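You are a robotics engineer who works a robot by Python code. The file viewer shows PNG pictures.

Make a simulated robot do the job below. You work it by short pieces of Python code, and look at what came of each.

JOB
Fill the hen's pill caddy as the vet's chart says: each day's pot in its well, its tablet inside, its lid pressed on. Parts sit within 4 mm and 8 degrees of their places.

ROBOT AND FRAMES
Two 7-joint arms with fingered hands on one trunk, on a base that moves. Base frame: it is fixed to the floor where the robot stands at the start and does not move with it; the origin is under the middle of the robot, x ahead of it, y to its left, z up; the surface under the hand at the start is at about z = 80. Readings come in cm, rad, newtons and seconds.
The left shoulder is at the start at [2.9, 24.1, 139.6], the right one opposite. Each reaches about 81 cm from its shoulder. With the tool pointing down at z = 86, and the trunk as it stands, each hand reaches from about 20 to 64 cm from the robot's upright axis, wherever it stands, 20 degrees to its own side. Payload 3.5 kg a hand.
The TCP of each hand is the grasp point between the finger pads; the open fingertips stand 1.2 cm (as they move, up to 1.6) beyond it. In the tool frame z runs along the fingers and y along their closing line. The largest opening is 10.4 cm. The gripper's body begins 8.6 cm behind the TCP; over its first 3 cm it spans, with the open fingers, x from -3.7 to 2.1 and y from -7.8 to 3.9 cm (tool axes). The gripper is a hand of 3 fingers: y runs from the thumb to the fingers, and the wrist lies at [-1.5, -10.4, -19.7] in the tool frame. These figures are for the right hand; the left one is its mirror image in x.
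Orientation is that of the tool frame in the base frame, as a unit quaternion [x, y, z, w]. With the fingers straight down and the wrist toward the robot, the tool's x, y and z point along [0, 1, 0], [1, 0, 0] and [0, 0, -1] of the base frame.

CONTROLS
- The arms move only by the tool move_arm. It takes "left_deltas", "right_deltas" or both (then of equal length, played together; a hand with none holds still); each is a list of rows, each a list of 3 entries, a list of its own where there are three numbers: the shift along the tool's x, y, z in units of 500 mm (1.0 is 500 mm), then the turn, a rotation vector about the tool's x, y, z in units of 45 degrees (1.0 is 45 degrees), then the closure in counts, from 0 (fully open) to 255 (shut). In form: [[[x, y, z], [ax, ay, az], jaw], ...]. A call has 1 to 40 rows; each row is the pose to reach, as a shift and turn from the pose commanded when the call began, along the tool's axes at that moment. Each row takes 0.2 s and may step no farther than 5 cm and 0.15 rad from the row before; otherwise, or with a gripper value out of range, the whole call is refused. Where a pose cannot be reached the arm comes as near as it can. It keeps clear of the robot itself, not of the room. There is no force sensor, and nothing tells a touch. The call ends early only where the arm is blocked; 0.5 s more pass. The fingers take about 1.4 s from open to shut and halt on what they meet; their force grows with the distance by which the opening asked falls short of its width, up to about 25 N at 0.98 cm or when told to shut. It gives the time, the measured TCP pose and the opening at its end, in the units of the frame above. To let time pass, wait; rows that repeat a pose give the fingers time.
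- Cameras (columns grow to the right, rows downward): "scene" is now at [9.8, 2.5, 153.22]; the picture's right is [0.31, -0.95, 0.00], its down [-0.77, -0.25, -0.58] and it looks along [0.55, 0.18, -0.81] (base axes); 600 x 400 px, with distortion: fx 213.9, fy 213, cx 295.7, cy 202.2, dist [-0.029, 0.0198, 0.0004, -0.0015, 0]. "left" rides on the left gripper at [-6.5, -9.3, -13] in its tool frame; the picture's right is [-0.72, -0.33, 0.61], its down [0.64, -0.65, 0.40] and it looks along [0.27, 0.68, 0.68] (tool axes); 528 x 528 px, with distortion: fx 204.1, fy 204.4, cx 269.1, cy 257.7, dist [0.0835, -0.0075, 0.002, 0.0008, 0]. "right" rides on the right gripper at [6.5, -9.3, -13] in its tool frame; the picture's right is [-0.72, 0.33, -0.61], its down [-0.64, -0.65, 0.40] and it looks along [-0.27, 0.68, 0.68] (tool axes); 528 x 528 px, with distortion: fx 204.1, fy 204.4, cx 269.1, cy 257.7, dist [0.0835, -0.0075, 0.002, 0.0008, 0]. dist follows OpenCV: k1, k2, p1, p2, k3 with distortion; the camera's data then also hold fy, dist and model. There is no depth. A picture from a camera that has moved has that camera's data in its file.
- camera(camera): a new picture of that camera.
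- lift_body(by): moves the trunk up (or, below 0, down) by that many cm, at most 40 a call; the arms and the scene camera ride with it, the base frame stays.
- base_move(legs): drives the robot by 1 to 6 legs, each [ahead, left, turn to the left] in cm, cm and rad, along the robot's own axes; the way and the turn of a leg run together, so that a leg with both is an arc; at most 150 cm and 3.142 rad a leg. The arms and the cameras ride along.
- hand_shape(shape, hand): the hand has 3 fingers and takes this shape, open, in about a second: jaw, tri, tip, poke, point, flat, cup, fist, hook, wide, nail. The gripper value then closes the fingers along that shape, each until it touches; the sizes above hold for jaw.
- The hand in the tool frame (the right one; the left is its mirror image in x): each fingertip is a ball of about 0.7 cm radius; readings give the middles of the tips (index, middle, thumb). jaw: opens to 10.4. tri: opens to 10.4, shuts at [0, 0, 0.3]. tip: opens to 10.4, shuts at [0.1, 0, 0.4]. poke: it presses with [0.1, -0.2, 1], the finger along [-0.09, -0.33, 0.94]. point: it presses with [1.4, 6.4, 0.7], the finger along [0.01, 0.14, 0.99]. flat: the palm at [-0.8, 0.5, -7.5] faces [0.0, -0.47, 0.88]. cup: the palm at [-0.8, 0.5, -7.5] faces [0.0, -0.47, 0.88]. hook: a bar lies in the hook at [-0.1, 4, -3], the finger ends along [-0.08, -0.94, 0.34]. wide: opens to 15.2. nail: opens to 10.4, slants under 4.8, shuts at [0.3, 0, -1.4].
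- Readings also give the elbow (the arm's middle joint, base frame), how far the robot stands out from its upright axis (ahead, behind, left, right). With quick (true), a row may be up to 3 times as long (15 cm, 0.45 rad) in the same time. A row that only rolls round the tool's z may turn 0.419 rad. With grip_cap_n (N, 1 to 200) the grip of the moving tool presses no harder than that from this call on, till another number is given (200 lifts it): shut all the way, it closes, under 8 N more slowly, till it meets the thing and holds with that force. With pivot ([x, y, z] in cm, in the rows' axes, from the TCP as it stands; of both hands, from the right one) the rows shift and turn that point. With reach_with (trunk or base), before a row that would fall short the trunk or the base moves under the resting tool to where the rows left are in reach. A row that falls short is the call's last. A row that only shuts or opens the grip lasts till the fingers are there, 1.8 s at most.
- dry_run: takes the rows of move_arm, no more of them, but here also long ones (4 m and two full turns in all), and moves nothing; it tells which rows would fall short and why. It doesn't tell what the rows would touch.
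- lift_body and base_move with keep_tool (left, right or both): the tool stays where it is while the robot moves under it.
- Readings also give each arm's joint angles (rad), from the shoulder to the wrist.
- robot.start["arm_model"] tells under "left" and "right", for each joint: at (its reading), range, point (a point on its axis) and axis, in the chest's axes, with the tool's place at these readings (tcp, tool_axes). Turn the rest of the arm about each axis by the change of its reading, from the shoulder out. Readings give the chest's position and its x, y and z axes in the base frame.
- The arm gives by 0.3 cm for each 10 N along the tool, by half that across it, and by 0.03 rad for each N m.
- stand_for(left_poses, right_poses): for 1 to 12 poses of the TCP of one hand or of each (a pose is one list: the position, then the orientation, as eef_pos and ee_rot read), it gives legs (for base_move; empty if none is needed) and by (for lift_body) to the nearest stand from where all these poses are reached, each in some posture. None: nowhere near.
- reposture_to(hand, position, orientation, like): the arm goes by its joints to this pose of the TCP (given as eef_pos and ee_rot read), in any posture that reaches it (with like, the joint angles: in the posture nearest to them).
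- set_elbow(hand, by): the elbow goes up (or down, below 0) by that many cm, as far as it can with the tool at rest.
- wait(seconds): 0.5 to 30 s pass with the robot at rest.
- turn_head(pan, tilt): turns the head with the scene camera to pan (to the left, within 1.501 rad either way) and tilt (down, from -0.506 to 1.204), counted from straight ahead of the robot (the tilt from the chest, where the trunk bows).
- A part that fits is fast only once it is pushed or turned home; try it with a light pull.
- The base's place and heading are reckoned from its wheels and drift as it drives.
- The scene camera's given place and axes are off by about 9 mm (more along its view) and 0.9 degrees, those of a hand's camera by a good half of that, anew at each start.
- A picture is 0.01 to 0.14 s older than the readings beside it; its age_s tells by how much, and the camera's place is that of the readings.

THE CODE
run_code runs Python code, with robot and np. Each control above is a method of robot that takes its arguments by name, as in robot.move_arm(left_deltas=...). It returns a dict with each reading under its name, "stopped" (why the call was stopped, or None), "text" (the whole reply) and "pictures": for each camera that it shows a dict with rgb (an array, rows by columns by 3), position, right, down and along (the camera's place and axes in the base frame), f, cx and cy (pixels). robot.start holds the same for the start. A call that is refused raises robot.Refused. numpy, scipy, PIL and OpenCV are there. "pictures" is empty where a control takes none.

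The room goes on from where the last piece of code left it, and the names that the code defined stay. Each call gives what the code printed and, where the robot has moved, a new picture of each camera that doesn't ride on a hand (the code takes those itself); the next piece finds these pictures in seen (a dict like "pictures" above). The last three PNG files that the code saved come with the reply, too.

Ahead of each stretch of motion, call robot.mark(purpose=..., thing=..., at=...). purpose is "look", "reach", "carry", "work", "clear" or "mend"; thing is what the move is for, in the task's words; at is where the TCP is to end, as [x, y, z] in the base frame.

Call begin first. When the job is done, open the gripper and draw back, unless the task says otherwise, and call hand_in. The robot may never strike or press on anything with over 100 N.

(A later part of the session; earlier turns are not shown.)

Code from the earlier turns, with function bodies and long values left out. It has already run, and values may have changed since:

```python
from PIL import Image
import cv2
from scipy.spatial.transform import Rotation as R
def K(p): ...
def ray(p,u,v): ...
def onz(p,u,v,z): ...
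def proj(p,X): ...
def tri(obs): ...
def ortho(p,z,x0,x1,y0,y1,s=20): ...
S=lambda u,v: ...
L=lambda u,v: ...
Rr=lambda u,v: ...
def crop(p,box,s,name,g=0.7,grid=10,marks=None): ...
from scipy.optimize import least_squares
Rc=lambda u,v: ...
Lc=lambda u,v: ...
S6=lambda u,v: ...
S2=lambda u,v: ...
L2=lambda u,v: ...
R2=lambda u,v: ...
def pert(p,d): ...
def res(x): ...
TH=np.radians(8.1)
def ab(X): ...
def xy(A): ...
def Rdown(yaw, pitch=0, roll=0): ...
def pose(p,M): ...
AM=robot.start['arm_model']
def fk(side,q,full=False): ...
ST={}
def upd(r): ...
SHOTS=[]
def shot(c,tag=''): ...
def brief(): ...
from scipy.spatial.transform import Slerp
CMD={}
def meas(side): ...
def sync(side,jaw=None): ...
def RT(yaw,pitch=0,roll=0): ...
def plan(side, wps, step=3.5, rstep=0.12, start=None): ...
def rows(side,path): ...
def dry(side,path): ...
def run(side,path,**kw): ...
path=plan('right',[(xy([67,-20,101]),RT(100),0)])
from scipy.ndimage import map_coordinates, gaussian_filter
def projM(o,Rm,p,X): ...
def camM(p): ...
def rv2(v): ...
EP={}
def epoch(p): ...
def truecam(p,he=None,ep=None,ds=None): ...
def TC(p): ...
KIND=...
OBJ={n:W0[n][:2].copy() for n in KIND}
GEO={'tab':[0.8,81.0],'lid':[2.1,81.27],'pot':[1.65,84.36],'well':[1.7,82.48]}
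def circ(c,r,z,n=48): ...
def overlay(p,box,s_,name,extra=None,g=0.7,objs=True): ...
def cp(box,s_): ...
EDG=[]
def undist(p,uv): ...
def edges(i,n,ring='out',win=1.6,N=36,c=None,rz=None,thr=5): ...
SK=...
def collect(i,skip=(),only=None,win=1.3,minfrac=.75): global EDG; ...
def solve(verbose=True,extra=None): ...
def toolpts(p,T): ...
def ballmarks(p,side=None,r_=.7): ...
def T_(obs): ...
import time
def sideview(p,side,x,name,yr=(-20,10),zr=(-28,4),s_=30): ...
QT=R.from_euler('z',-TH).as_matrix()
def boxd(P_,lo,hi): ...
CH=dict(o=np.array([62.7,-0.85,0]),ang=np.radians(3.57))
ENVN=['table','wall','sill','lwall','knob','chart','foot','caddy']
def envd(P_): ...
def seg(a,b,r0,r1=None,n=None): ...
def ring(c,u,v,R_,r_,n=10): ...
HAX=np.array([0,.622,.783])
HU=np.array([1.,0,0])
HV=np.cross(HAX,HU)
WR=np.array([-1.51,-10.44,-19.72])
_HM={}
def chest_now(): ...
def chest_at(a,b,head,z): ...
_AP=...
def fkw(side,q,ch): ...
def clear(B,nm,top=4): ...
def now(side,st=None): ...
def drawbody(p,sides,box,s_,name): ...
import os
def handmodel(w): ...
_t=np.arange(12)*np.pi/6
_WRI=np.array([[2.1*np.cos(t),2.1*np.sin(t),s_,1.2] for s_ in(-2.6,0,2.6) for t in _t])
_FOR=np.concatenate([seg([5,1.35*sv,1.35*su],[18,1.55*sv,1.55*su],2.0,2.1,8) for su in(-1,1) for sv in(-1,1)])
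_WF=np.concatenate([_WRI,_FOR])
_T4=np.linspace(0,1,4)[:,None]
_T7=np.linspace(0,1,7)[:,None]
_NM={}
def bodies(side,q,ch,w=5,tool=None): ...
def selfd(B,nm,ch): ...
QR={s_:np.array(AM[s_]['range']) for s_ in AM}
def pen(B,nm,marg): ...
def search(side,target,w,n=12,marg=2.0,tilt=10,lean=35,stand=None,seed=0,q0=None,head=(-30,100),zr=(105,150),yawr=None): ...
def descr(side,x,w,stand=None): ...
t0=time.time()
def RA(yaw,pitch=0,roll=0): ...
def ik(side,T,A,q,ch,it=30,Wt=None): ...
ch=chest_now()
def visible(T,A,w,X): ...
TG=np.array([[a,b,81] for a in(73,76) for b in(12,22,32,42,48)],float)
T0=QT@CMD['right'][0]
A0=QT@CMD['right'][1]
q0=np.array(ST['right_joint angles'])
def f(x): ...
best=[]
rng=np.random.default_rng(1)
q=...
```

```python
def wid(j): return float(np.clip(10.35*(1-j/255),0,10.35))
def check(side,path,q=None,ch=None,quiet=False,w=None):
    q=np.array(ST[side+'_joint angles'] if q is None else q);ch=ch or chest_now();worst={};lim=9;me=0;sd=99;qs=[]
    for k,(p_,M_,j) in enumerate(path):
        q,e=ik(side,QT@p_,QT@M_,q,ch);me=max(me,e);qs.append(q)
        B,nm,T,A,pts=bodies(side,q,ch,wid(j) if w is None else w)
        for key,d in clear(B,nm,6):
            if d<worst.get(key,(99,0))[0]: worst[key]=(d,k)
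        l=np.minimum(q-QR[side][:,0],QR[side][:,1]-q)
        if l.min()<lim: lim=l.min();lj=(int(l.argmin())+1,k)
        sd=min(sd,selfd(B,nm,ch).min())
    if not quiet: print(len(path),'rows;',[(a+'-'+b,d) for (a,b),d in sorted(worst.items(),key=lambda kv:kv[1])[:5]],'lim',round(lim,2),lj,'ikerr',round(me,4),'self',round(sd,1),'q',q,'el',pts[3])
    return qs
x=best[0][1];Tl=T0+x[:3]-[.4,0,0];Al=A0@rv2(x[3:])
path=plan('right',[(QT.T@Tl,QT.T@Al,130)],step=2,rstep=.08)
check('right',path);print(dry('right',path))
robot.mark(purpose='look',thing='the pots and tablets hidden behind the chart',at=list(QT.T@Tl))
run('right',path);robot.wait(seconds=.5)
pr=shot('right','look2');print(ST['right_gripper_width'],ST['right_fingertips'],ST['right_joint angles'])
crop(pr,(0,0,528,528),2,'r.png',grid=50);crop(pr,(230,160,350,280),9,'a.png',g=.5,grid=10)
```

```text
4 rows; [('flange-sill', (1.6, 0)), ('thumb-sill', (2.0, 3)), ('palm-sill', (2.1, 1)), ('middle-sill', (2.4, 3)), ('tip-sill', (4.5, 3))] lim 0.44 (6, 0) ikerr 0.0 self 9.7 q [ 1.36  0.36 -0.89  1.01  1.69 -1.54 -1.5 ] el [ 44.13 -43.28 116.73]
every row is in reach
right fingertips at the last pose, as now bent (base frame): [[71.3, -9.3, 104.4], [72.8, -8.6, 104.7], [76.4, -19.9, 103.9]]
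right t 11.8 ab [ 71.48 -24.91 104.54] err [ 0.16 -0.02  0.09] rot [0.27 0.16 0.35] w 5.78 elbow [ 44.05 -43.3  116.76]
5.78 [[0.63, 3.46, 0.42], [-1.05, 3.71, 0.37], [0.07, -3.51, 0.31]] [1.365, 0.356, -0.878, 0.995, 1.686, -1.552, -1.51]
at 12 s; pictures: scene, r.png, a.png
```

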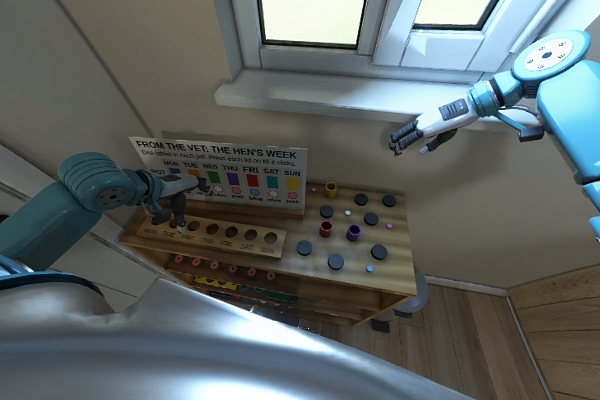

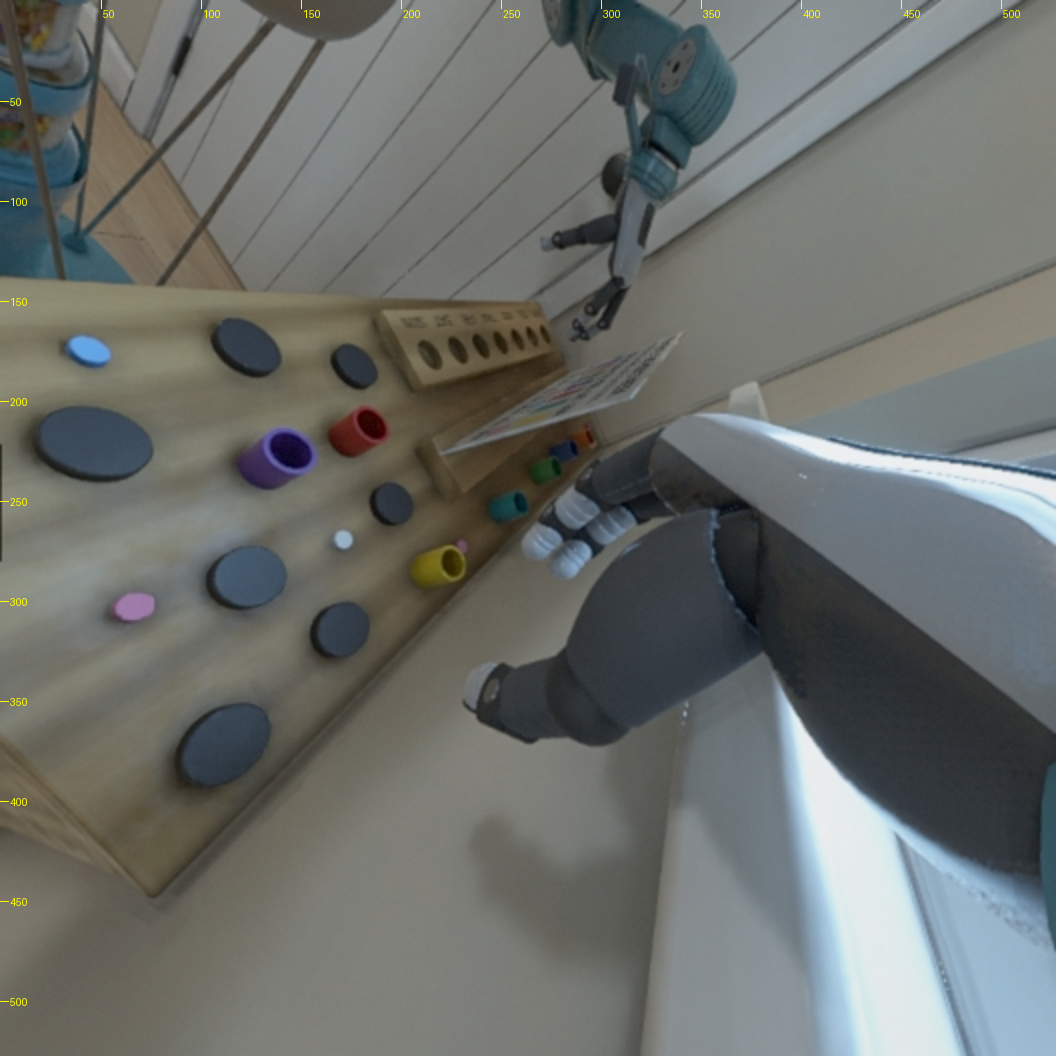

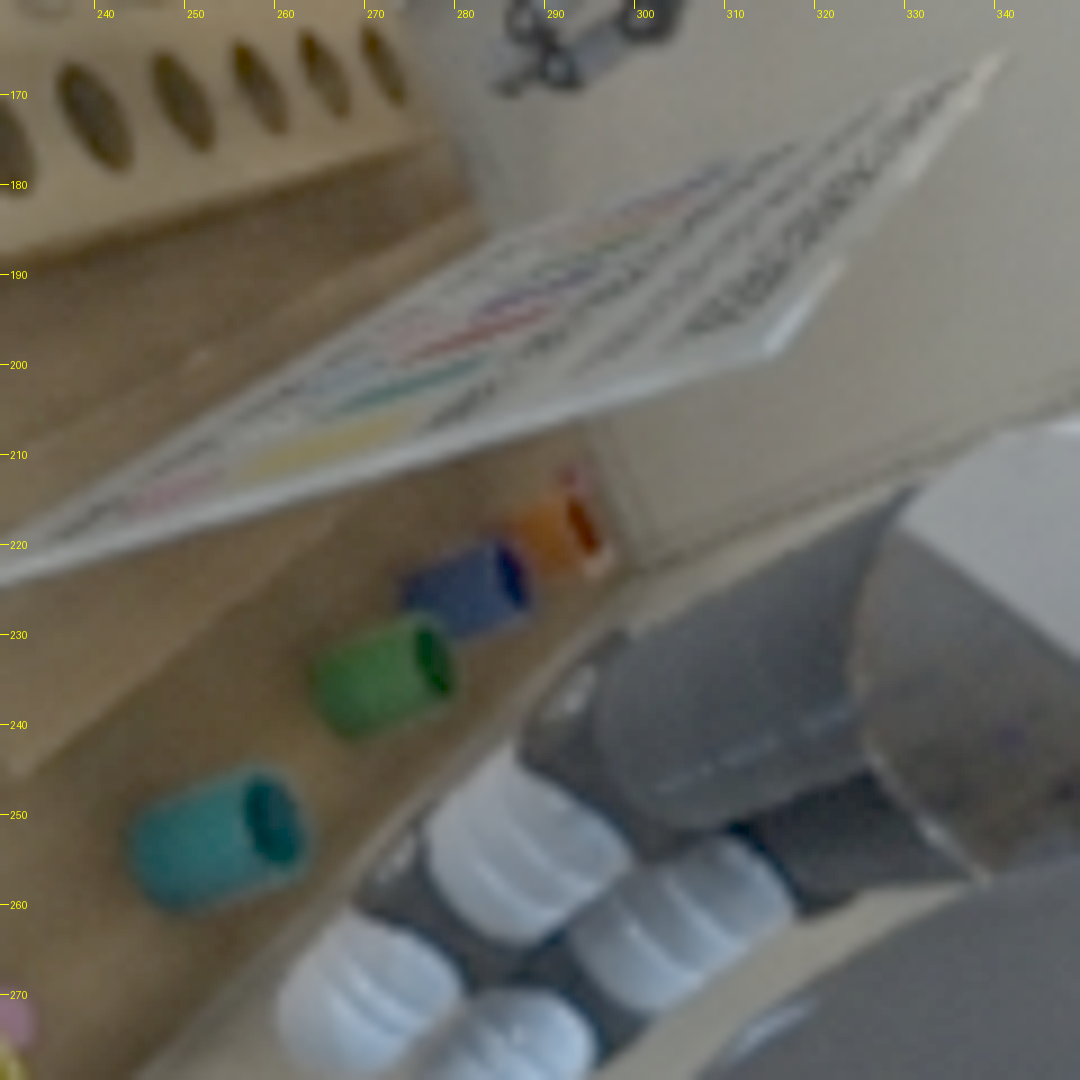

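```python
def avgshot(c,tag='',n=4):
    p=shot(c,tag);acc=p['rgb'].astype(float)
    for k in range(n-1): acc+=robot.camera(camera=c)['pictures'][c]['rgb']
    p['rgb']=np.clip(acc/n+.5,0,255).astype(np.uint8);p['g']=acc/n;return p
SHOTS.pop();pr=avgshot('right','look2',10);i=len(SHOTS)-1
print(collect(i,skip=['pinkF'],win=2.2));solve(False);print(collect(i,skip=['pinkF']));solve()
fz=cp((230,160),9)
for n,uv in dict(teal=(274,818),green=(434,660),bluepot=(511,573),orange=(583,526)).items():
    X=onz(TC(pr),*fz(*uv),GEO['pot'][1]);OBJ[n]=X[:2];KIND[n]='pot';print(n,ab(X))
for n,uv in dict(pink=(570,476),pale=(597,570)).items(): print(n,ab(onz(TC(pr),*fz(*uv),GEO['tab'][1])))
im=Image.fromarray(np.clip((pr['g'][200:265,235:305]/150)**.9*255,0,255).astype(np.uint8)).resize((1120,1040),Image.BICUBIC);im.save('a.png')
```

```text
[('sun', -0.2, 0.7), ('sat', -0.2, 0.6), ('fri', -0.2, 0.6), ('thu', -0.2, 0.5), ('wed', -0.2, 0.5), ('tue', -0.1, 0.4), ('mon', -0.3, 0.5)]
[('white', 0.0, 0.2), ('pinkR', -0.1, 0.5), ('blue', 0.0, 0.6), ('red', -0.0, 0.2), ('purple', -0.1, 0.2), ('yellow', 0.0, 0.3), ('sun', -0.1, 0.1), ('sat', -0.1, 0.1), ('fri', -0.2, 0.1), ('thu', -0.2, 0.1), ('wed', -0.2, 0.1), ('tue', -0.1, 0.2), ('mon', -0.2, 0.1)]
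cost 173.3739151249324 n 4503
scene [-0.49  0.15 -1.   -0.01 -0.33  0.26] +- [0.18 0.19 0.22 0.12 0.15 0.16]
left [-0.17 -0.65 -0.27 -0.16  0.06 -0.13] +- [0.18 0.17 0.18 0.15 0.14 0.14]
right [-0.02 -0.09  0.72  0.31  0.35 -0.13] +- [0.14 0.1  0.15 0.13 0.09 0.13]
{'tab': (array([ 0.77, 80.95]), np.float64(0.23)), 'pot': (array([ 1.42, 84.21]), np.float64(0.23)), 'well': (array([ 1.84, 82.49]), np.float64(0.23))} {0: array([0.24, 0.06, 0.05])}
ds rms [0.02 0.03 0.03 0.05 0.04 0.04]
teal [74.49  7.55 84.21]
green [74.1  20.86 84.21]
bluepot [73.52 29.74 84.21]
orange [74.03 38.37 84.21]
pink [72.75 47.48 80.95]
pale [77.14 45.8  80.95]
at 12 s; pictures: a.png
```

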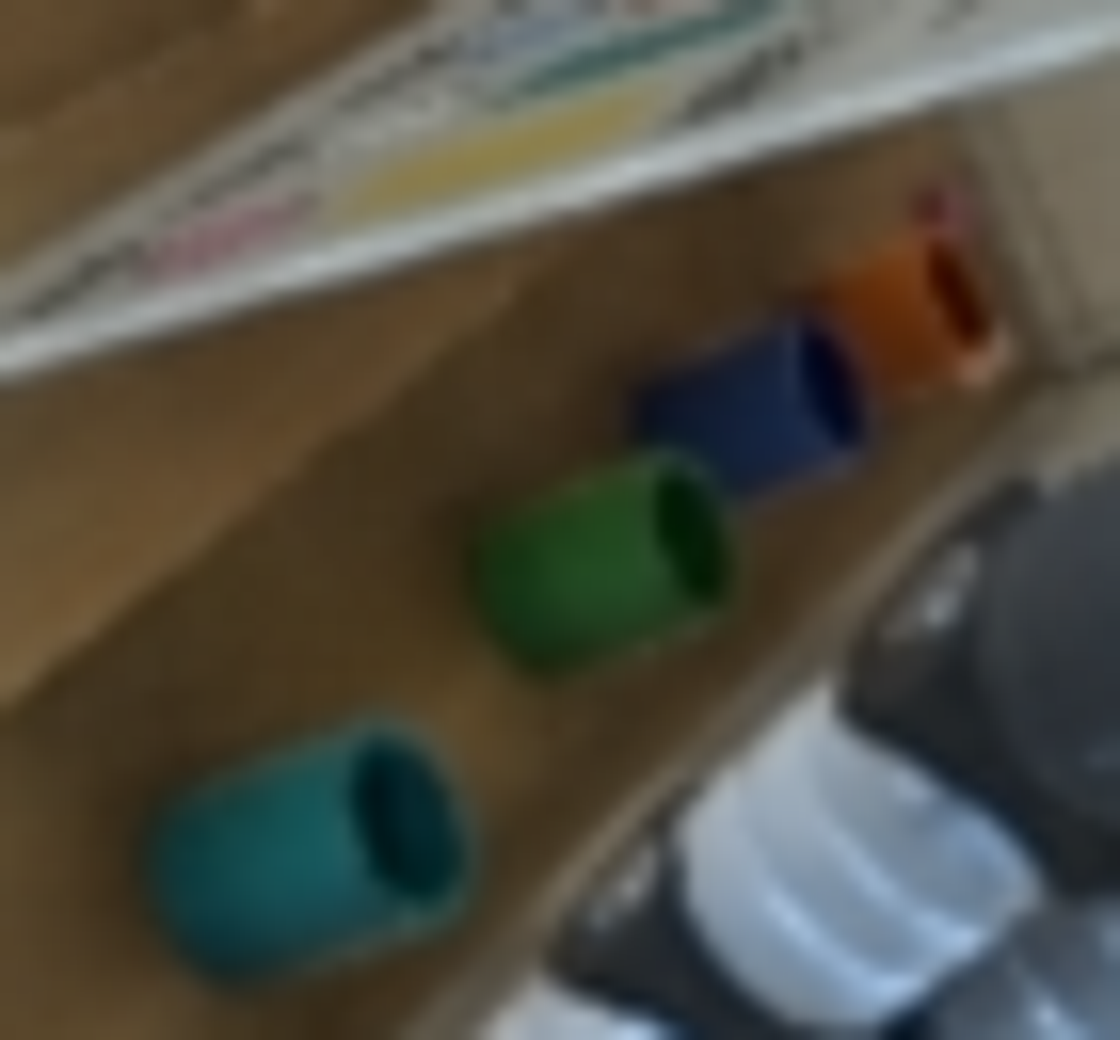

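```python
def sil_edges(p,c,rr,z,half,win=1.5,N=48,pol=0,thr=4,lim=.25):
    # edge points on the far or near half of a horizontal circle; pol=+1: brighter outward
    o,M=truecam(p);X=circ(c,rr,z,N);cc=(X-o)@M
    if cc[:,2].min()<2 or np.abs(cc[:,:2]/cc[:,2:]).max()>1.45: return None
    rad=(X[:,:2]-c)/rr;vd=X[:,:2]-o[:2];s_=np.sum(rad*vd,1)/np.linalg.norm(vd,axis=1)
    sel={'far':s_>lim,'near':s_<-lim,'all':s_>-9}[half]
    uv=projM(o,M,p,X);tg=np.roll(uv,-1,0)-np.roll(uv,1,0);nr=np.stack([tg[:,1],-tg[:,0]],1);nr/=np.linalg.norm(nr,axis=1)[:,None]
    sg=np.sum((projM(o,M,p,circ(c,rr+.05,z,N))-uv)*nr,1);nr*=np.sign(sg)[:,None];w=np.abs(sg)/.05
    if 'g' not in p: p['g']=p['rgb']*1.
    ts=np.arange(-win-.5,win+.51,.1);Q=uv[:,None]+ts[None,:,None]*nr[:,None]
    if 'sp' not in p:
        from scipy.ndimage import spline_filter
        p['sp']=[spline_filter(p['g'][...,k].astype(float),3) for k in range(3)]
    pr=np.stack([map_coordinates(p['sp'][k],[Q[...,1],Q[...,0]],order=3,mode='nearest',prefilter=False) for k in range(3)],-1)
    df=pr[:,10:]-pr[:,:-10]
    if pol is 'chroma':
        ch_=pr/(pr.sum(-1,keepdims=True)+15)*300;g=np.linalg.norm(ch_[:,10:]-ch_[:,:-10],axis=-1)
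    else: g=np.linalg.norm(df,axis=-1) if pol==0 else pol*df.sum(-1)/1.7
    tt=ts[5:-5];k=g.argmax(1);H,W_=p['rgb'].shape[:2]
    ok=sel&(k>0)&(k<len(tt)-1)&(g.max(1)>thr)&(uv[:,0]>4)&(uv[:,0]<W_-4)&(uv[:,1]>3)&(uv[:,1]<H-3)
    if ok.sum()<3: return None
    E=(uv+tt[k][:,None]*nr)[ok];return o,np.c_[undist(p,E),np.ones(len(E))]@M.T,w[ok],E
def cres(e,c,rr,z):
    o,d,w,_=e;X=o+d*((z-o[2])/d[:,2])[:,None];return (np.linalg.norm(X[:,:2]-c,axis=1)-rr)*w
hs=[i for i,p in enumerate(SHOTS) if p['cam']!='scene']
# pots: outer radius, bottom height
x=np.array([1.75,80.2])
for it in range(3):
    E=[]
    for i in hs:
        for n in('red','purple'):
            for half,z in(('far',GEO['pot'][1]),('near',x[1])):
                e=sil_edges(SHOTS[i],OBJ[n],x[0],z,half,pol='chroma',win=2)
                if e: E.append((e,n,half))
    x=least_squares(lambda x:np.concatenate([cres(e,OBJ[n],x[0],GEO['pot'][1] if h_=='far' else x[1]) for e,n,h_ in E]),x,loss='soft_l1',f_scale=.3).x
print('pot r, bottom',x)
lids=[n for n in OBJ if KIND[n]=='lid'];x=np.r_[np.concatenate([OBJ[n] for n in lids]),np.full(7,2.15),81.1,80.2]
for it in range(4):
    E=[]
    for i in hs:
        for k,n in enumerate(lids):
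            if n in SK.get(i,[]): continue
            for half,z in(('far',x[21]),('near',x[22])):
                e=sil_edges(SHOTS[i],x[2*k:2*k+2],x[14+k],z,half,pol=1,win=2)
                if e: E.append((e,k,half))
    so=least_squares(lambda x:np.concatenate([cres(e,x[2*k:2*k+2],x[14+k],x[21] if h_=='far' else x[22]) for e,k,h_ in E]),x,loss='soft_l1',f_scale=.3);x=so.x
print('lid r',x[14:21],'top,bottom',x[21:],np.median(np.abs(so.fun)))
for k,n in enumerate(lids): OBJ[n]=x[2*k:2*k+2];print(n,ab(np.r_[OBJ[n],0])[:2],end='; ')
GEO['lid']=np.array([x[14:21].mean(),x[21]])
p=SHOTS[7];ex=np.concatenate([circ(OBJ['white'],.77,z,24) for z in(GEO['tab'][1],80.2)]+[circ(OBJ['lidD'],GEO['lid'][0],z,32) for z in x[21:]])
overlay(p,(405,25,505,125),10,'a.png',extra=ex,objs=False)
ex=np.concatenate([circ(OBJ[n],GEO['well'][0],z,32) for z in(GEO['well'][1],GEO['well'][1]-1.2) for n in('sun','sat','fri')])
overlay(p,(330,180,470,310),8,'b.png',extra=ex,objs=False,g=.55)
```

```text
code24:17: SyntaxWarning: "is" with 'str' literal. Did you mean "=="?
  if pol is 'chroma':
pot r, bottom [ 1.8  80.33]
lid r [2.17 2.17 2.17 2.17 2.18 2.17 2.17] top,bottom [81.19 80.09] 0.10140364181908619
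lidA [53.09 -2.72]; lidB [ 50.52 -11.9 ]; lidC [ 55.47 -23.82]; lidD [66.75 -7.83]; lidE [ 66.33 -21.87]; lidF [ 73.52 -18.76]; lidG [ 74.53 -28.05];
at 12 s; pictures: a.png, b.png
```

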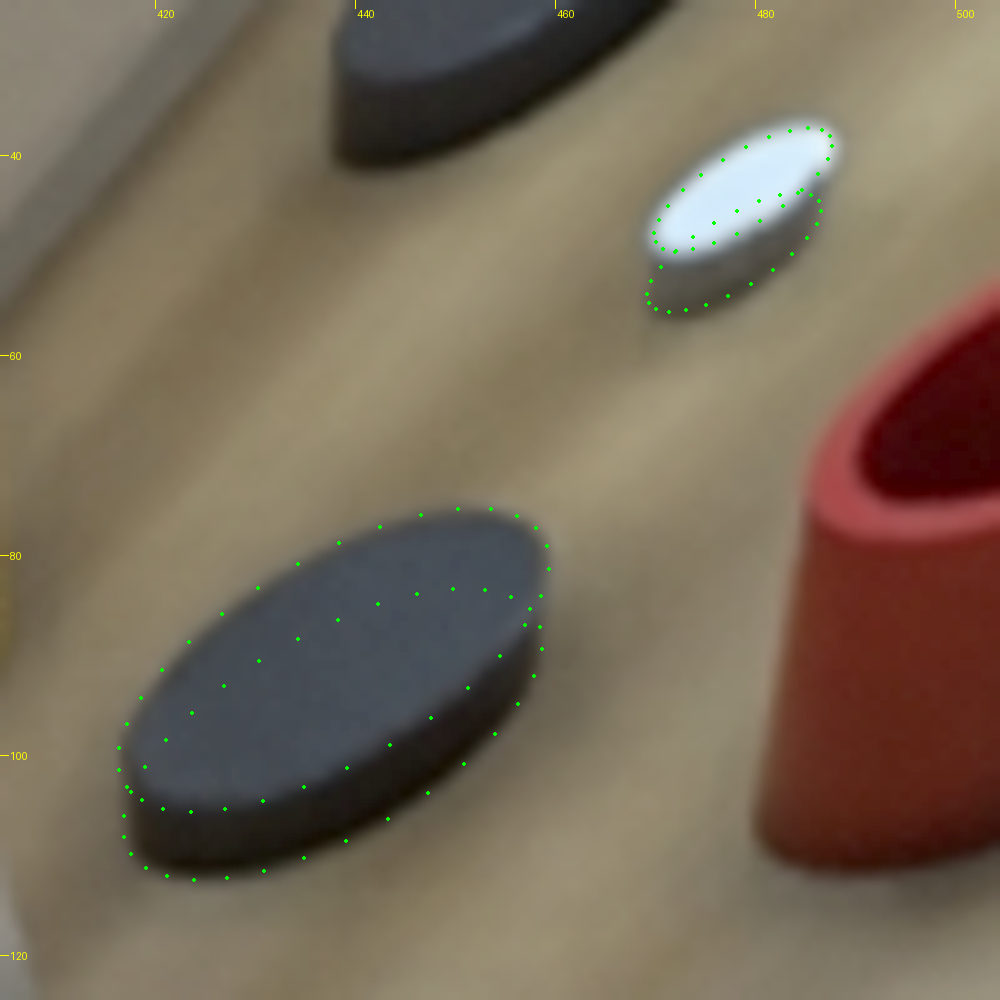

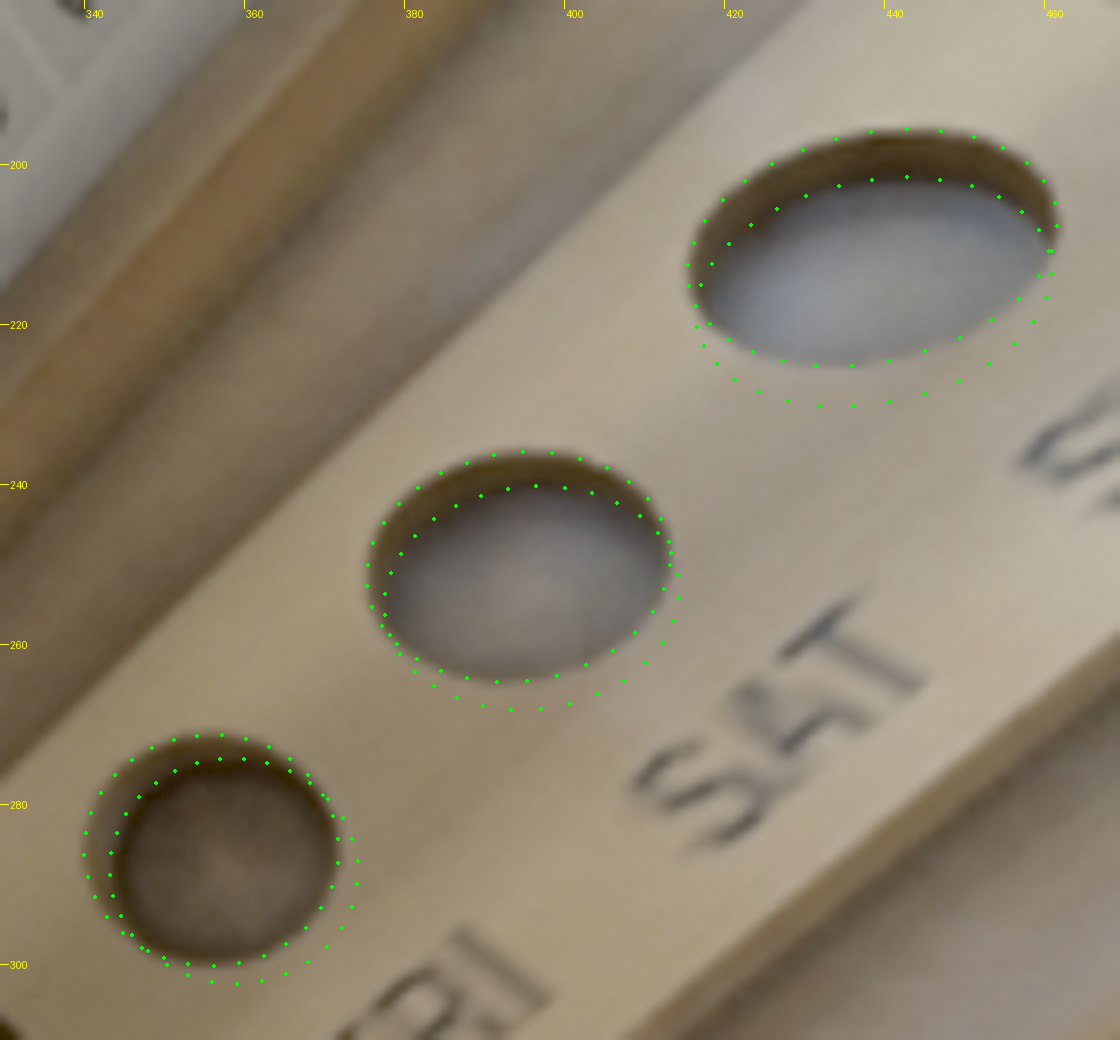

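```python
def search2(side,target,w,base,n=6,marg=2.0,tilt=10,lean=30,seed=0,seeds=(),zr=(104,150),zfix=None,yawc=None):
    rng=np.random.default_rng(seed);out=[]
    lo=np.r_[QR[side][:,0]+.12,zr[0]];hi=np.r_[QR[side][:,1]-.12,zr[1]];lo[3]=.5
    def f(x):
        ch=chest_at(*base,x[7] if zfix is None else zfix);B,nm,T,A,pts=bodies(side,x[:7],ch,w)
        yw=0 if yawc is None else max(0,abs((np.degrees(np.arctan2(A[1,1],A[0,1]))-yawc[0]+180)%360-180)-yawc[1])*.5
        return np.concatenate([(T-target)*3,[max(0,abs(A[2,1])-np.sin(np.radians(tilt)))*60,max(0,abs(A[2,0])-np.sin(np.radians(lean)))*60,max(0,A[2,2]+.3)*60,A[2,1]*1.5,A[2,0]*1.,yw],pen(B,nm,marg)*.6,np.maximum(0,2-selfd(B,nm,ch))*.6])
    for k in range(n+len(seeds)):
        x0=lo+(hi-lo)*rng.uniform(.15,.85,8) if k>=len(seeds) else np.clip(seeds[k],lo+.01,hi-.01)
        so=least_squares(f,x0,bounds=(lo,hi),x_scale=np.r_[np.ones(7),30],max_nfev=35,ftol=1e-3)
        out.append((so.cost,so.x))
    out.sort(key=lambda a:a[0]);return out
TGT={'teal':([74.5,7.55,83.2],5.,10,30),'w1':([74.5,14,81.2],3.,2,22),'green':([74.1,20.9,83.2],5.,10,30),'blue':([73.5,29.7,83.2],5.,10,30),'orange':([74,38.4,83.2],5.,10,30),'w2':([76.3,45.8,81.2],3.,2,22),'pink':([72.7,47.5,81.2],3.,2,22)}
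SOL={}
t0=time.time()
for base in[(19.5,8,65),(19.5,-4,75)]:
    for n,(T,w,ti,le) in TGT.items():
        seeds=[np.array(s_) for s_ in([.43,1.28,-.24,2.15,-1.79,.77,2.45,110],[.91,.9,-1.9,.8,.27,.42,1.09,135],[.47,1.39,-.79,1.51,-.96,.73,1.58,120])]
        o_=search2('right',np.array(T),w,base,n=2,tilt=ti,lean=le,seeds=seeds);SOL[base,n]=o_
        c,x=o_[0];print(n,round(c,1),descr('right',np.r_[x[:7],base,x[7]],w))
print(time.time()-t0)
```

```text
teal 0.0 stand [ 20.   8.  65. 111.] q [ 1.69  2.45 -1.88  2.21  1.95 -0.72 -1.3 ] yaw 104 tilt 1 lean -15 wr [ 73.  -4. 102.] el [ 55. -23. 111.] [('cam-chart', 2.0), ('wrist-wall', 2.0), ('wrist-chart', 2.1)]
w1 1.0 stand [ 20.   8.  65. 116.] q [ 1.82  2.18 -2.21  2.1   1.89 -0.51 -1.52] yaw 117 tilt 2 lean -22 wr [ 74.   1. 100.] el [ 62. -20. 112.] [('wrist-wall', 1.1), ('index-table', 1.1), ('thumb-table', 1.4)]
green 4.6 stand [ 20.   8.  65. 150.] q [ 0.21  0.38  0.2   0.58 -2.01  0.76  0.99] yaw 122 tilt -10 lean -17 wr [ 74.  13. 104.] el [ 56.   2. 123.] [('forearm-sill', 0.5), ('forearm-chart', 0.5), ('cam-chart', 1.5)]
blue 1.0 stand [ 20.   8.  65. 104.] q [-0.93  1.25  1.18  2.25 -1.54  0.86  2.4 ] yaw 120 tilt 3 lean -22 wr [ 74.  17. 101.] el [ 70. -11. 100.] [('elbow-chart', 1.5), ('wrist-wall', 1.7), ('cam-chart', 1.9)]
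orange 5.3 stand [ 20.   8.  65. 143.] q [ 0.58  0.48 -0.78  0.5  -1.21  0.47  1.2 ] yaw 116 tilt 0 lean -21 wr [ 74.  27. 102.] el [ 60.  10. 120.] [('forearm-chart', 0.6), ('forearm-sill', 0.9), ('cam-chart', 1.9)]
w2 0.4 stand [ 20.   8.  65. 135.] q [ 1.16  0.4  -2.45  0.5   0.32  0.21  1.44] yaw 97 tilt -2 lean -15 wr [ 74.  36. 101.] el [ 62.  19. 120.] [('index-table', 1.0), ('cam-chart', 1.5), ('middle-table', 1.5)]
pink 0.1 stand [ 20.   8.  65. 133.] q [ 1.21  0.39 -2.45  0.51  0.27  0.43  1.33] yaw 112 tilt -2 lean -11 wr [ 74.  38. 101.] el [ 62.  20. 120.] [('index-table', 1.1), ('middle-table', 1.4), ('thumb-table', 1.7)]
teal 0.0 stand [ 20.  -4.  75. 111.] q [ 1.7   2.43 -1.89  2.27 -1.41  0.57  2.26] yaw 100 tilt 4 lean -14 wr [ 73.  -5. 102.] el [ 61. -28. 111.] [('cam-chart', 2.0), ('wrist-wall', 2.0), ('forearm-sill', 2.7)]
w1 0.8 stand [ 20.  -4.  75. 127.] q [-0.64  0.84  0.33  1.76 -1.74  0.54  1.87] yaw 117 tilt 2 lean -22 wr [ 74.   1. 100.] el [ 63. -22. 111.] [('index-table', 1.1), ('cam-chart', 1.2), ('wrist-wall', 1.2)]
green 5.1 stand [ 20.  -4.  75. 149.] q [ 0.29  0.43  0.02  0.5  -1.86  0.6   1.09] yaw 123 tilt -10 lean -20 wr [ 73.  12. 104.] el [ 58.  -1. 123.] [('forearm-chart', 0.5), ('forearm-sill', 0.8), ('cam-chart', 1.2)]
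blue 0.1 stand [ 20.  -4.  75. 109.] q [-0.28  1.05  0.54  2.09 -1.86  0.89  2.42] yaw 120 tilt 9 lean -26 wr [ 74.  15. 100.] el [ 70. -13.  95.] [('cam-chart', 1.9), ('wrist-wall', 1.9), ('elbow-wall', 2.5)]
orange 4.1 stand [ 20.  -4.  75. 112.] q [ 0.23  1.13 -0.16  1.86 -2.14  0.64  2.63] yaw 119 tilt 10 lean -30 wr [73. 22. 99.] el [72. -6. 99.] [('upper-chart', 0.0), ('elbow-chart', 1.2), ('elbow-wall', 1.6)]
w2 2.3 stand [ 20.  -4.  75. 128.] q [ 1.37  0.49 -2.45  0.55  2.66 -0.25 -0.7 ] yaw 89 tilt -2 lean -12 wr [ 74.  36. 101.] el [ 63.  16. 117.] [('cam-chart', 0.7), ('index-table', 1.1), ('forearm-chart', 1.3)]
pink 1.3 stand [ 20.  -4.  75. 126.] q [ 1.4   0.48 -2.45  0.5   0.01  0.47  1.7 ] yaw 112 tilt -2 lean -11 wr [ 74.  38. 101.] el [ 63.  17. 116.] [('index-table', 1.1), ('wrist-wall', 1.5), ('middle-table', 1.5)]
30.732797384262085
at 12 s; pictures: none, as the robot has not moved
```

```python
from scipy.interpolate import CubicSpline, PchipInterpolator
from scipy.spatial.transform import RotationSpline
def OA(n): return ab(np.r_[OBJ[n],0])[:2]
def flow(side,wps,step=3.5,rstep=0.12,start=None,ease=True):
    # smooth path through waypoints given in the table frame: (pos,A,jaw)
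    p,M,j=start or CMD[side];Ps=[QT@p];As=[QT@M];Js=[j]
    for w in wps:
        Ps.append(Ps[-1] if w[0] is None else np.array(w[0],float));As.append(As[-1] if w[1] is None else w[1]);Js.append(Js[-1] if w[2] is None else w[2])
    d=[max(np.linalg.norm(Ps[i+1]-Ps[i])/step,np.linalg.norm(cv2.Rodrigues(As[i].T@As[i+1])[0])/rstep,.3) for i in range(len(Ps)-1)]
    t=np.r_[0,np.cumsum(d)];fp=PchipInterpolator(t,np.array(Ps));fj=PchipInterpolator(t,Js);fr=Slerp(t,R.from_matrix(np.array(As)))
    tt=np.linspace(0,t[-1],400);X=fp(tt);Q=fr(tt)
    ds=np.maximum(np.maximum(np.linalg.norm(np.diff(X,axis=0),axis=1)/step,(Q[:-1].inv()*Q[1:]).magnitude()/rstep),1e-6);s_=np.r_[0,np.cumsum(ds)]
    n=max(1,int(np.ceil(s_[-1]+(1 if ease and s_[-1]>1 else 0)-1e-6)));w=np.ones(n)
    if ease and n>2: w[0]=.6;w[-1]=.45
    u=np.interp(np.cumsum(w)/w.sum()*s_[-1],s_,tt);u=np.minimum(u,t[-1]);u[-1]=t[-1]
    return [(QT.T@fp(x),QT.T@fr(x).as_matrix(),float(fj(x))) for x in u]
def mark(purpose,thing,T): robot.mark(purpose=purpose,thing=thing,at=[float(v) for v in QT.T@np.array(T,float)])
pre=np.r_[OA('red')+[-1,-1],91]
path=flow('right',[([65,-20,101.5],RA(85,0,-8),130),(pre,RA(40),130)])
check('right',path);print(dry('right',path))
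ch1=chest_at(19.5,-3,15,123.9);print(clear(*bodies('left',ST['left_joint angles'],ch1,10.3)[:2]))
for h_,a_,b_ in[(-8,15.3,-6.1),(0,16.7,-5),(8,18,-4)]: print(clear(*bodies('left',ST['left_joint angles'],chest_at(a_,b_,h_,123.9),10.3)[:2],2))
print(ab(list(ST['robot x, y, heading'][:2])+[0]),np.degrees(ST['robot x, y, heading'][2]-TH))
```

```text
11 rows; [('palm-sill', (3.1, 0)), ('flange-sill', (3.2, 0)), ('middle-sill', (3.4, 0)), ('thumb-sill', (3.5, 0)), ('index-chart', (5.3, 10))] lim 0.51 (6, 0) ikerr 0.0 self 9.0 q [ 0.92  0.32 -1.16  1.87  0.63 -1.27  0.47] el [ 38.54 -41.02 104.6 ]
every row is in reach
right fingertips at the last pose, as now bent (base frame): [[60.8, 2.1, 90.6], [62.1, 1.1, 90.6], [56.8, -3.2, 90.7]]
[(('palm', 'knob'), 3.6), (('flange', 'knob'), 3.6), (('thumb', 'knob'), 5.2), (('middle', 'knob'), 5.5)]
[(('middle', 'chart'), 4.9), (('tip', 'chart'), 5.2)]
[(('elbow', 'lwall'), 5.8), (('upper', 'lwall'), 6.3)]
[(('elbow', 'lwall'), 5.5), (('upper', 'lwall'), 6.0)]
[15.25 -6.11  0.  ] -8.271887338539248
at 12 s; pictures: scene
```

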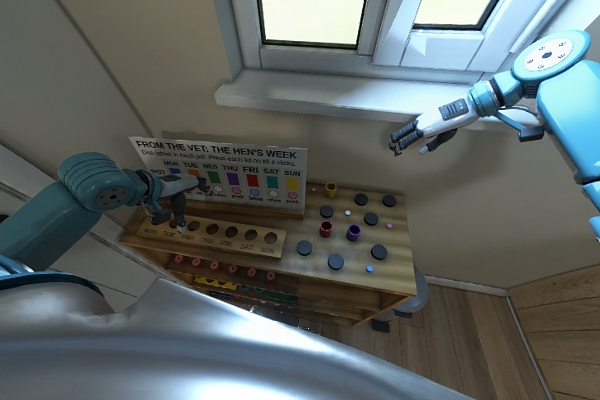

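```python
def basenow(): x=ST['robot x, y, heading'];return np.r_[ab([x[0],x[1],0])[:2],np.degrees(x[2]-TH)]
def leg(to,fr=None):
    fr=basenow() if fr is None else np.array(fr,float);th=np.radians(to[2]-fr[2]);h_=np.radians(fr[2])
    D=np.array([[np.cos(h_),np.sin(h_)],[-np.sin(h_),np.cos(h_)]])@(np.array(to[:2])-fr[:2])
    if abs(th)>1e-4: D=np.linalg.solve(np.array([[np.sin(th),np.cos(th)-1],[1-np.cos(th),np.sin(th)]])/th,D)
    return [float(D[0]),float(D[1]),float(th)]
mark('reach','red pot',pre)
run('right',path)
pr=avgshot('right','prered')
print(leg([19.3,-4.5,15]))
r=upd(robot.base_move(legs=[leg([19.3,-4.5,15])],keep_tool='right'));brief();print(basenow())
EPOCH=2
_shot=shot
def shot(c,tag=''):
    p=_shot(c,tag);p['epoch']=EPOCH;return p
pr=avgshot('right','prered2');ps=avgshot('scene','s1',2);pl=avgshot('left','s1',2)
overlay(pr,(0,0,528,528),2,'r.png');print(len(SHOTS))
```

```text
right t 15.1 ab [58.38 -8.95 91.13] err [-0.09  0.13  0.13] rot [-0.   -0.   -0.04] w 5.17 elbow [ 38.66 -41.17 104.81]
[4.166799236382118, 1.3888491318685245, 0.40617105721069013]
time_s 19.0
left_eef_pos [35.33, 43.72, 94.58]
left_ee_rot [0.552, 0.833, -0.024, -0.015]
left_elbow [-0.31, 41.9, 106.35]
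left_joint angles [-0.429, 0.871, 0.452, 2.51, 0.78, -1.405, 0.476]
right_eef_pos [59.05, -0.88, 91.01]
right_ee_rot [0.358, 0.934, 0.0, 0.0]
right_elbow [54.07, -37.09, 106.73]
right_joint angles [0.649, 0.906, -1.023, 2.424, 0.463, -1.333, 0.853]
trunk travel left (down, up) [-33.3, 42.1]
robot x, y, heading [19.85, -1.52, 0.401]
stands out [43.4, 24.0, 55.6, 53.4]
chest position [22.95, -0.41, 123.91]
chest axes [[0.9155, 0.3891, -0.1023], [-0.3911, 0.9203, 0.0], [0.0941, 0.04, 0.9948]]
[19.44 -4.3  14.88]
16
at 19 s; pictures: scene, r.png
```

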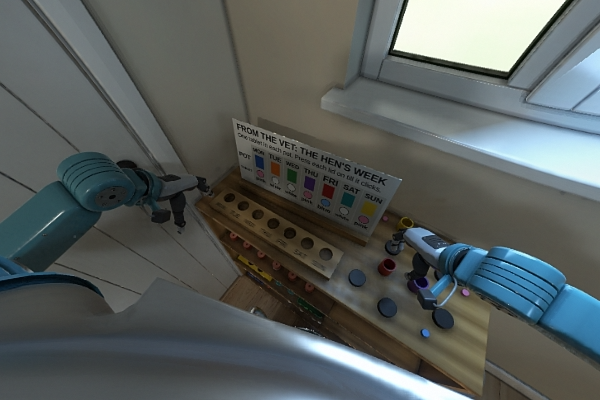

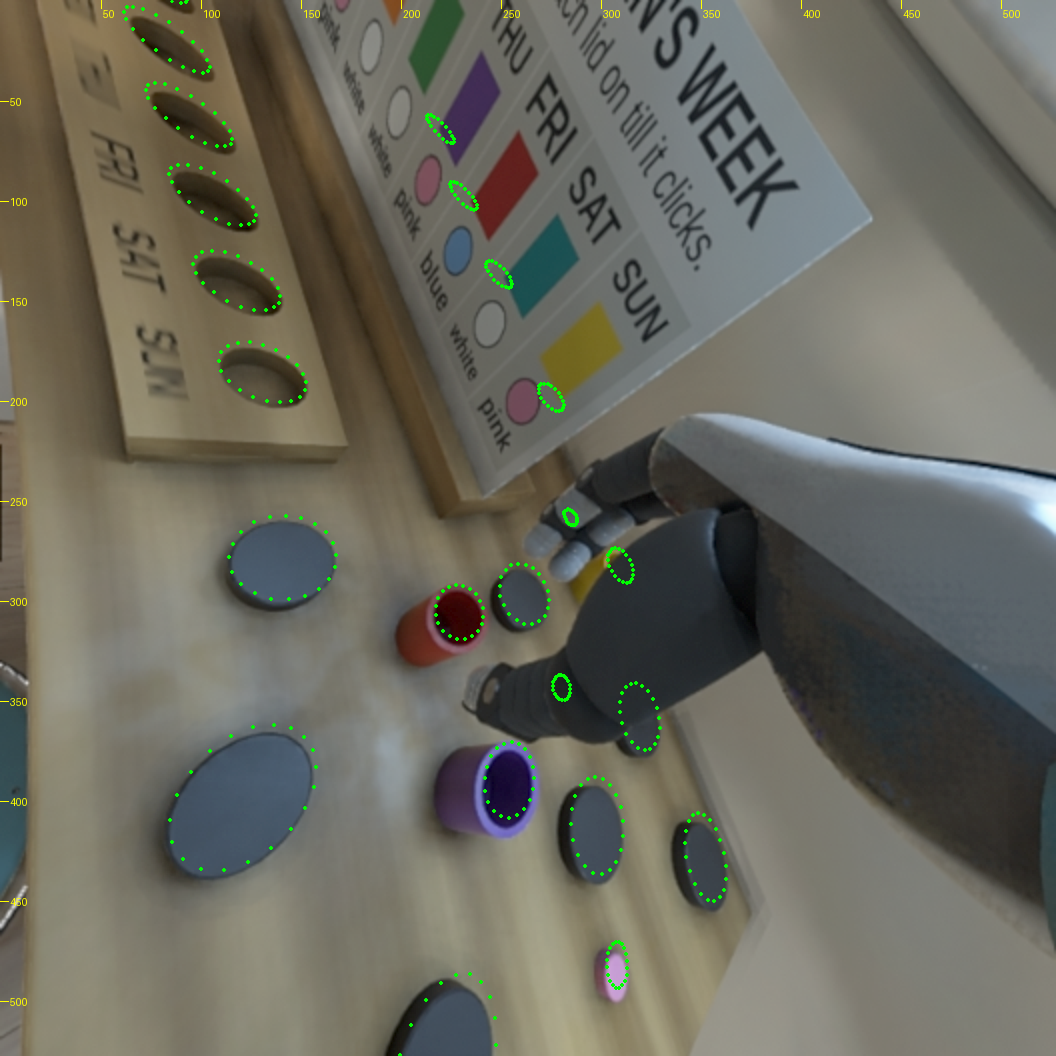

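```python
def D2T(e=None):
    ep=EP.get(EPOCH if e is None else e,np.zeros(3));Q=rv2([0,0,ep[2]]);c=np.array([55,10,0.]);return QT@Q,QT@(c-Q@c+[ep[0],ep[1],0])
def toT(p,e=None): Q,t=D2T(e);return Q@np.array(p,float)+t
def frT(p): Q,t=D2T();return Q.T@(np.array(p,float)-t)
def toTR(M,e=None): return D2T(e)[0]@M
def frTR(A): return D2T()[0].T@A
def chest_now(): return toT(ST['chest position']),toTR(np.array(ST['chest axes']).T)
def toolT(side,st=None,e=None):
    st=st or ST;return toT(st[side+'_eef_pos'],e),toTR(R.from_quat(st[side+'_ee_rot']).as_matrix(),e)
def cmdT(side): return toT(CMD[side][0]),toTR(CMD[side][1])
def now(side,st=None,e=None):
    st=st or ST;ch=(toT(st['chest position'],e),toTR(np.array(st['chest axes']).T,e))
    return bodies(side,st[side+'_joint angles'],ch,max(0,st[side+'_gripper_width']),toolT(side,st,e))
def basenow(): x=ST['robot x, y, heading'];return np.r_[toT([x[0],x[1],0])[:2],np.degrees(x[2]-TH+EP.get(EPOCH,np.zeros(3))[2])]
def mark(purpose,thing,T): robot.mark(purpose=purpose,thing=thing,at=[float(v) for v in frT(T)])
def flow(side,wps,step=3.5,rstep=0.12,start=None,ease=True):
    # smooth path through waypoints in the table frame: (pos,A,jaw); rows come back in the table frame too
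    p,M,j=start or (*cmdT(side),CMD[side][2]);Ps=[p];As=[M];Js=[j]
    for w in wps:
        Ps.append(Ps[-1] if w[0] is None else np.array(w[0],float));As.append(As[-1] if w[1] is None else w[1]);Js.append(Js[-1] if w[2] is None else w[2])
    d=[max(np.linalg.norm(Ps[i+1]-Ps[i])/step,np.linalg.norm(cv2.Rodrigues(As[i].T@As[i+1])[0])/rstep,.3) for i in range(len(Ps)-1)]
    t=np.r_[0,np.cumsum(d)];fp=PchipInterpolator(t,np.array(Ps));fj=PchipInterpolator(t,Js);fr=Slerp(t,R.from_matrix(np.array(As)))
    tt=np.linspace(0,t[-1],400);X=fp(tt);Q=fr(tt)
    ds=np.maximum(np.maximum(np.linalg.norm(np.diff(X,axis=0),axis=1)/step,(Q[:-1].inv()*Q[1:]).magnitude()/rstep),1e-6);s_=np.r_[0,np.cumsum(ds)]
    n=max(1,int(np.ceil(s_[-1]+(1 if ease and s_[-1]>1 else 0)-1e-6)));w=np.ones(n)
    if ease and n>2: w[0]=.6;w[-1]=.45
    u=np.interp(np.cumsum(w)/w.sum()*s_[-1],s_,tt);u=np.minimum(u,t[-1]);u[-1]=t[-1]
    return [(fp(x),fr(x).as_matrix(),float(fj(x))) for x in u]
def rows(side,path):
    p,M=cmdT(side)
    return [[[float(v) for v in M.T@(q-p)/50],[float(v) for v in R.from_matrix(M.T@N).as_rotvec()/(np.pi/4)],int(round(k))] for q,N,k in path]
def run(side,path,**kw):
    for i in range(0,len(path),40):
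        pa=path[i:i+40]
        r=upd(robot.move_arm(**{side+'_deltas':rows(side,pa)},**kw))
        CMD[side]=[frT(pa[-1][0]),frTR(pa[-1][1]),int(round(pa[-1][2]))]
        p,M=toolT(side);e=np.degrees(R.from_matrix(M@pa[-1][1].T).as_rotvec())
        print('t',ST['time_s'],'at',p,'err',p-pa[-1][0],'rot',e,'w',ST[side+'_gripper_width'],'el',toT(ST[side+'_elbow']).round(1),'chest',ST['chest position'][2])
        if r.get('stopped') or 'short' in r['text'] or 'block' in r['text']:
            print([l for l in r['text'].split('\n') if not l.startswith(('left_','right_'))])
            if r.get('stopped'): sync(side);raise RuntimeError('stopped')
    return r
def check(side,path,q=None,ch=None,quiet=False,w=None):
    q=np.array(ST[side+'_joint angles'] if q is None else q);ch=ch or chest_now();worst={};lim=9;me=0;sd=99;qs=[]
    for k,(p_,M_,j) in enumerate(path):
        q,e=ik(side,p_,M_,q,ch);me=max(me,e);qs.append(q)
        B,nm,T,A,pts=bodies(side,q,ch,wid(j) if w is None else w)
        for key,d in clear(B,nm,8):
            if key[1] in('table','caddy') and key[0] in('tip','index','middle','thumb') and d>0.3: continue
            if d<worst.get(key,(99,0))[0]: worst[key]=(d,k)
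        l=np.minimum(q-QR[side][:,0],QR[side][:,1]-q)
        if l.min()<lim: lim=l.min();lj=(int(l.argmin())+1,k)
        sd=min(sd,selfd(B,nm,ch).min())
    if not quiet: print(len(path),'rows;',[(a+'-'+b,d) for (a,b),d in sorted(worst.items(),key=lambda kv:kv[1])[:4]],'lim',round(lim,2),lj,'ikerr',round(me,4),'self',round(sd,1),'q',q,'el',pts[3].round(1))
    return qs
GONE=set()
def hidden(p,X):
    # which points (true base frame) are hidden by the arms, the chart or other pots
    o,M=truecam(p);o=QT@o;X=X@QT.T
    if 'B' not in p:
        Bs=[]
        for s_ in('left','right'):
            B,nm=now(s_,p['st'],epoch(p))[:2];Bs.append(B[nm!='cam'] if s_==p['cam'] else B)
        p['B']=np.concatenate(Bs);p['B']=p['B'][np.linalg.norm(p['B'][:,:3]-o,axis=1)>p['B'][:,3]+.5]
    B=p['B'];d=X-o;L_=np.linalg.norm(d,axis=1);d=d/L_[:,None];t=np.clip(d@(B[:,:3]-o).T,0,L_[:,None])
    hid=(np.sqrt(np.maximum(0,((B[:,:3]-o)**2).sum(1)[None]-2*t*(d@(B[:,:3]-o).T)+t*t))<B[:,3]+.15).any(1)
    for k in range(len(X)):
        if not hid[k] and X[k,0]>60: hid[k]=envd(o+np.linspace(0,L_[k],150)[:,None]*d[k])[:,5].min()<.25
    return hid
def collect(i,skip=(),only=None,win=1.3,minfrac=.8):
    global EDG
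    EDG=[e for e in EDG if e[0]!=i];got=[];p=SHOTS[i];gone=p.setdefault('gone',set(GONE))
    for n in OBJ:
        if n in skip or n in gone or (only is not None and n not in only) or KIND[n]=='lid': continue
        rr,z=GEO[KIND[n]]
        if hidden(p,circ(OBJ[n],rr,z,8)).any(): continue
        e=sil_edges(p,OBJ[n],rr,z,'all',win=win,N=36,thr=5)
        if e is None or len(e[2])<36*minfrac: continue
        r_=cres(e,OBJ[n],rr,z)
        if np.std(r_)<win*.55:
            EDG.append((i,n,'',np.c_[undist(p,e[3]),np.ones(len(r_))],e[2]));got.append(f'{n} {r_.mean():.1f}/{r_.std():.1f}')
    return got
for p in SHOTS: p['gone']=set()
sync('right',130);sync('left',0)
for win in(4,2.5,1.3):
    for i in(12,13,14,15): g=collect(i,win=win); win<2 and print(i,g)
    solve(win<2)
for n in OBJ: print(n,OA(n),end='; ')
```

```text
12 ['pinkR -0.0/0.4', 'red 0.1/0.1', 'purple 0.1/0.1', 'sun 0.1/0.1', 'sat 0.1/0.1', 'fri 0.0/0.1', 'thu 0.0/0.1', 'wed -0.0/0.1']
13 ['pinkR 0.0/0.2', 'red 0.1/0.1', 'purple 0.1/0.1', 'sun 0.1/0.1', 'sat 0.0/0.1', 'fri 0.1/0.1', 'thu 0.0/0.1', 'wed 0.0/0.1']
14 ['pinkF -0.1/0.2', 'blue -0.1/0.2', 'red 0.0/0.1', 'sun 0.0/0.1', 'sat -0.0/0.1', 'fri -0.0/0.2', 'thu 0.0/0.1', 'wed 0.0/0.1', 'tue 0.0/0.1', 'mon -0.0/0.1']
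15 ['fri 0.1/0.1', 'thu 0.0/0.1', 'wed 0.0/0.1', 'tue -0.1/0.1', 'mon -0.1/0.1']
cost 218.5832993613159 n 5643
scene [-0.47  0.25 -1.2   0.02 -0.4   0.16] +- [0.14 0.17 0.19 0.1  0.12 0.13]
left [-0.09 -0.49 -0.41 -0.19 -0.06 -0.18] +- [0.16 0.13 0.16 0.13 0.13 0.12]
right [ 0.07 -0.03  0.66  0.5   0.22 -0.19] +- [0.14 0.09 0.14 0.11 0.08 0.11]
{'tab': (array([ 0.77, 80.86]), np.float64(0.21)), 'pot': (array([ 1.44, 84.13]), np.float64(0.21)), 'well': (array([ 1.85, 82.42]), np.float64(0.21))} {0: array([0.15, 0.04, 0.03]), 2: array([-0.07,  0.24,  0.34])}
ds rms [0.03 0.04 0.03 0.06 0.04 0.09]
white [ 67.29 -14.47]; pinkR [ 64.73 -27.34]; pinkF [74.85 -2.49]; blue [ 50.05 -21.14]; lidA [53.09 -2.72]; lidB [ 50.52 -11.9 ]; lidC [ 55.47 -23.82]; lidD [66.75 -7.83]; lidE [ 66.33 -21.87]; lidF [ 73.52 -18.76]; lidG [ 74.53 -28.05]; red [59.42 -8.04]; purple [ 59.51 -16.16]; yellow [74.48 -8.08]; sun [53.58  7.26]; sat [53.53 13.23]; fri [53.49 19.2 ]; thu [53.44 25.16]; wed [53.4  31.13]; tue [53.34 37.09]; mon [53.3  43.06]; teal [74.49  7.55]; green [74.1  20.86]; bluepot [73.52 29.74]; orange [74.03 38.37];
at 19 s; pictures: none, as the robot has not moved
```

```python
def potgrasp(n,A,depth=1.1):
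    c=np.r_[OA(n),GEO['pot'][1]-depth];return c-A@np.array([-.2,.08,.37])
def fitcirc(p,c0,rr,z,wins=(4,2,1.2),half='all',pol=0,freez=False,thr=4,N=48):
    # c0 in table frame; returns centre (table frame) using only unhidden edge points
    c=(QT.T@np.r_[c0[:2],0])[:2]
    for win in wins:
        e=sil_edges(p,c,rr,z,half,win=win,N=N,pol=pol,thr=thr)
        if e is None: return None
        o,d,w,E=e;X=o+d*((z-o[2])/d[:,2])[:,None];k=~hidden(p,X);e=(o,d[k],w[k],E[k])
        if k.sum()<6: return None
        so=least_squares(lambda x:cres(e,x[:2],rr,x[2] if freez else z),np.r_[c,z],loss='cauchy',f_scale=.3);c=so.x[:2]
        if freez: z=so.x[2]
    return np.r_[(QT@np.r_[c,0])[:2],z],int(k.sum()),round(float(np.median(np.abs(so.fun))),2)
def intool(p,X,side='right'):
    T,A=toolT(side,p['st'],epoch(p));return A.T@(np.array(X)-T)
def view(p,X,name,half=45,s_=8,rings=(),g=.65,balls=False):
    o,M=truecam(p);u,v=projM(o,M,p,QT.T@np.array(X,float))[0];box=(int(u-half),int(v-half),int(u+half),int(v+half));mk=[]
    for c,rr,z in rings: mk+=list(projM(o,M,p,circ((QT.T@np.r_[c[:2],0])[:2],rr,z,28)))
    if balls: mk+=ballmarks(p)
    crop(p,box,s_,name,g=g,grid=20,marks=mk)
A=RA(40);G=potgrasp('red',A)
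path=flow('right',[(G+[0,0,3],A,130),(G,A,130)],step=2.2);check('right',path)
mark('reach','red pot',G);run('right',path)
p=avgshot('right','atred');f_=fitcirc(p,OA('red'),*GEO['pot']);print(f_,OA('red'),intool(p,f_[0]),ST['right_fingertips'])
view(p,f_[0],'a.png',half=60,rings=[(OA('red'),*GEO['pot']),(OA('red'),1.72,GEO['pot'][1]),(OA('red'),1.72,GEO['pot'][1]-4)],balls=True)
```

```text
5 rows; [('index-chart', (3.2, 4)), ('index-foot', (3.3, 4)), ('tip-foot', (3.7, 4)), ('middle-chart', (4.3, 3))] lim 0.13 (4, 0) ikerr 0.0 self 8.6 q [ 0.55  0.83 -1.1   2.2   0.29 -1.15  0.84] el [ 46.7 -43.2 104.2]
t 20.4 at [59.3  -7.93 83.41] err [0.07 0.01 0.01] rot [ 0.06  0.1  -0.21] w 5.17 el [ 46.4 -43.3 104.1] chest 123.91
(array([59.56, -7.94, 84.13]), 33, 0.1) [59.42 -8.04] [-0.17  0.19 -0.72] [[0.6, 3.32, 0.41], [-1.18, 3.3, 0.44], [0.01, -3.42, 0.32]]
at 20 s; pictures: scene, a.png
```

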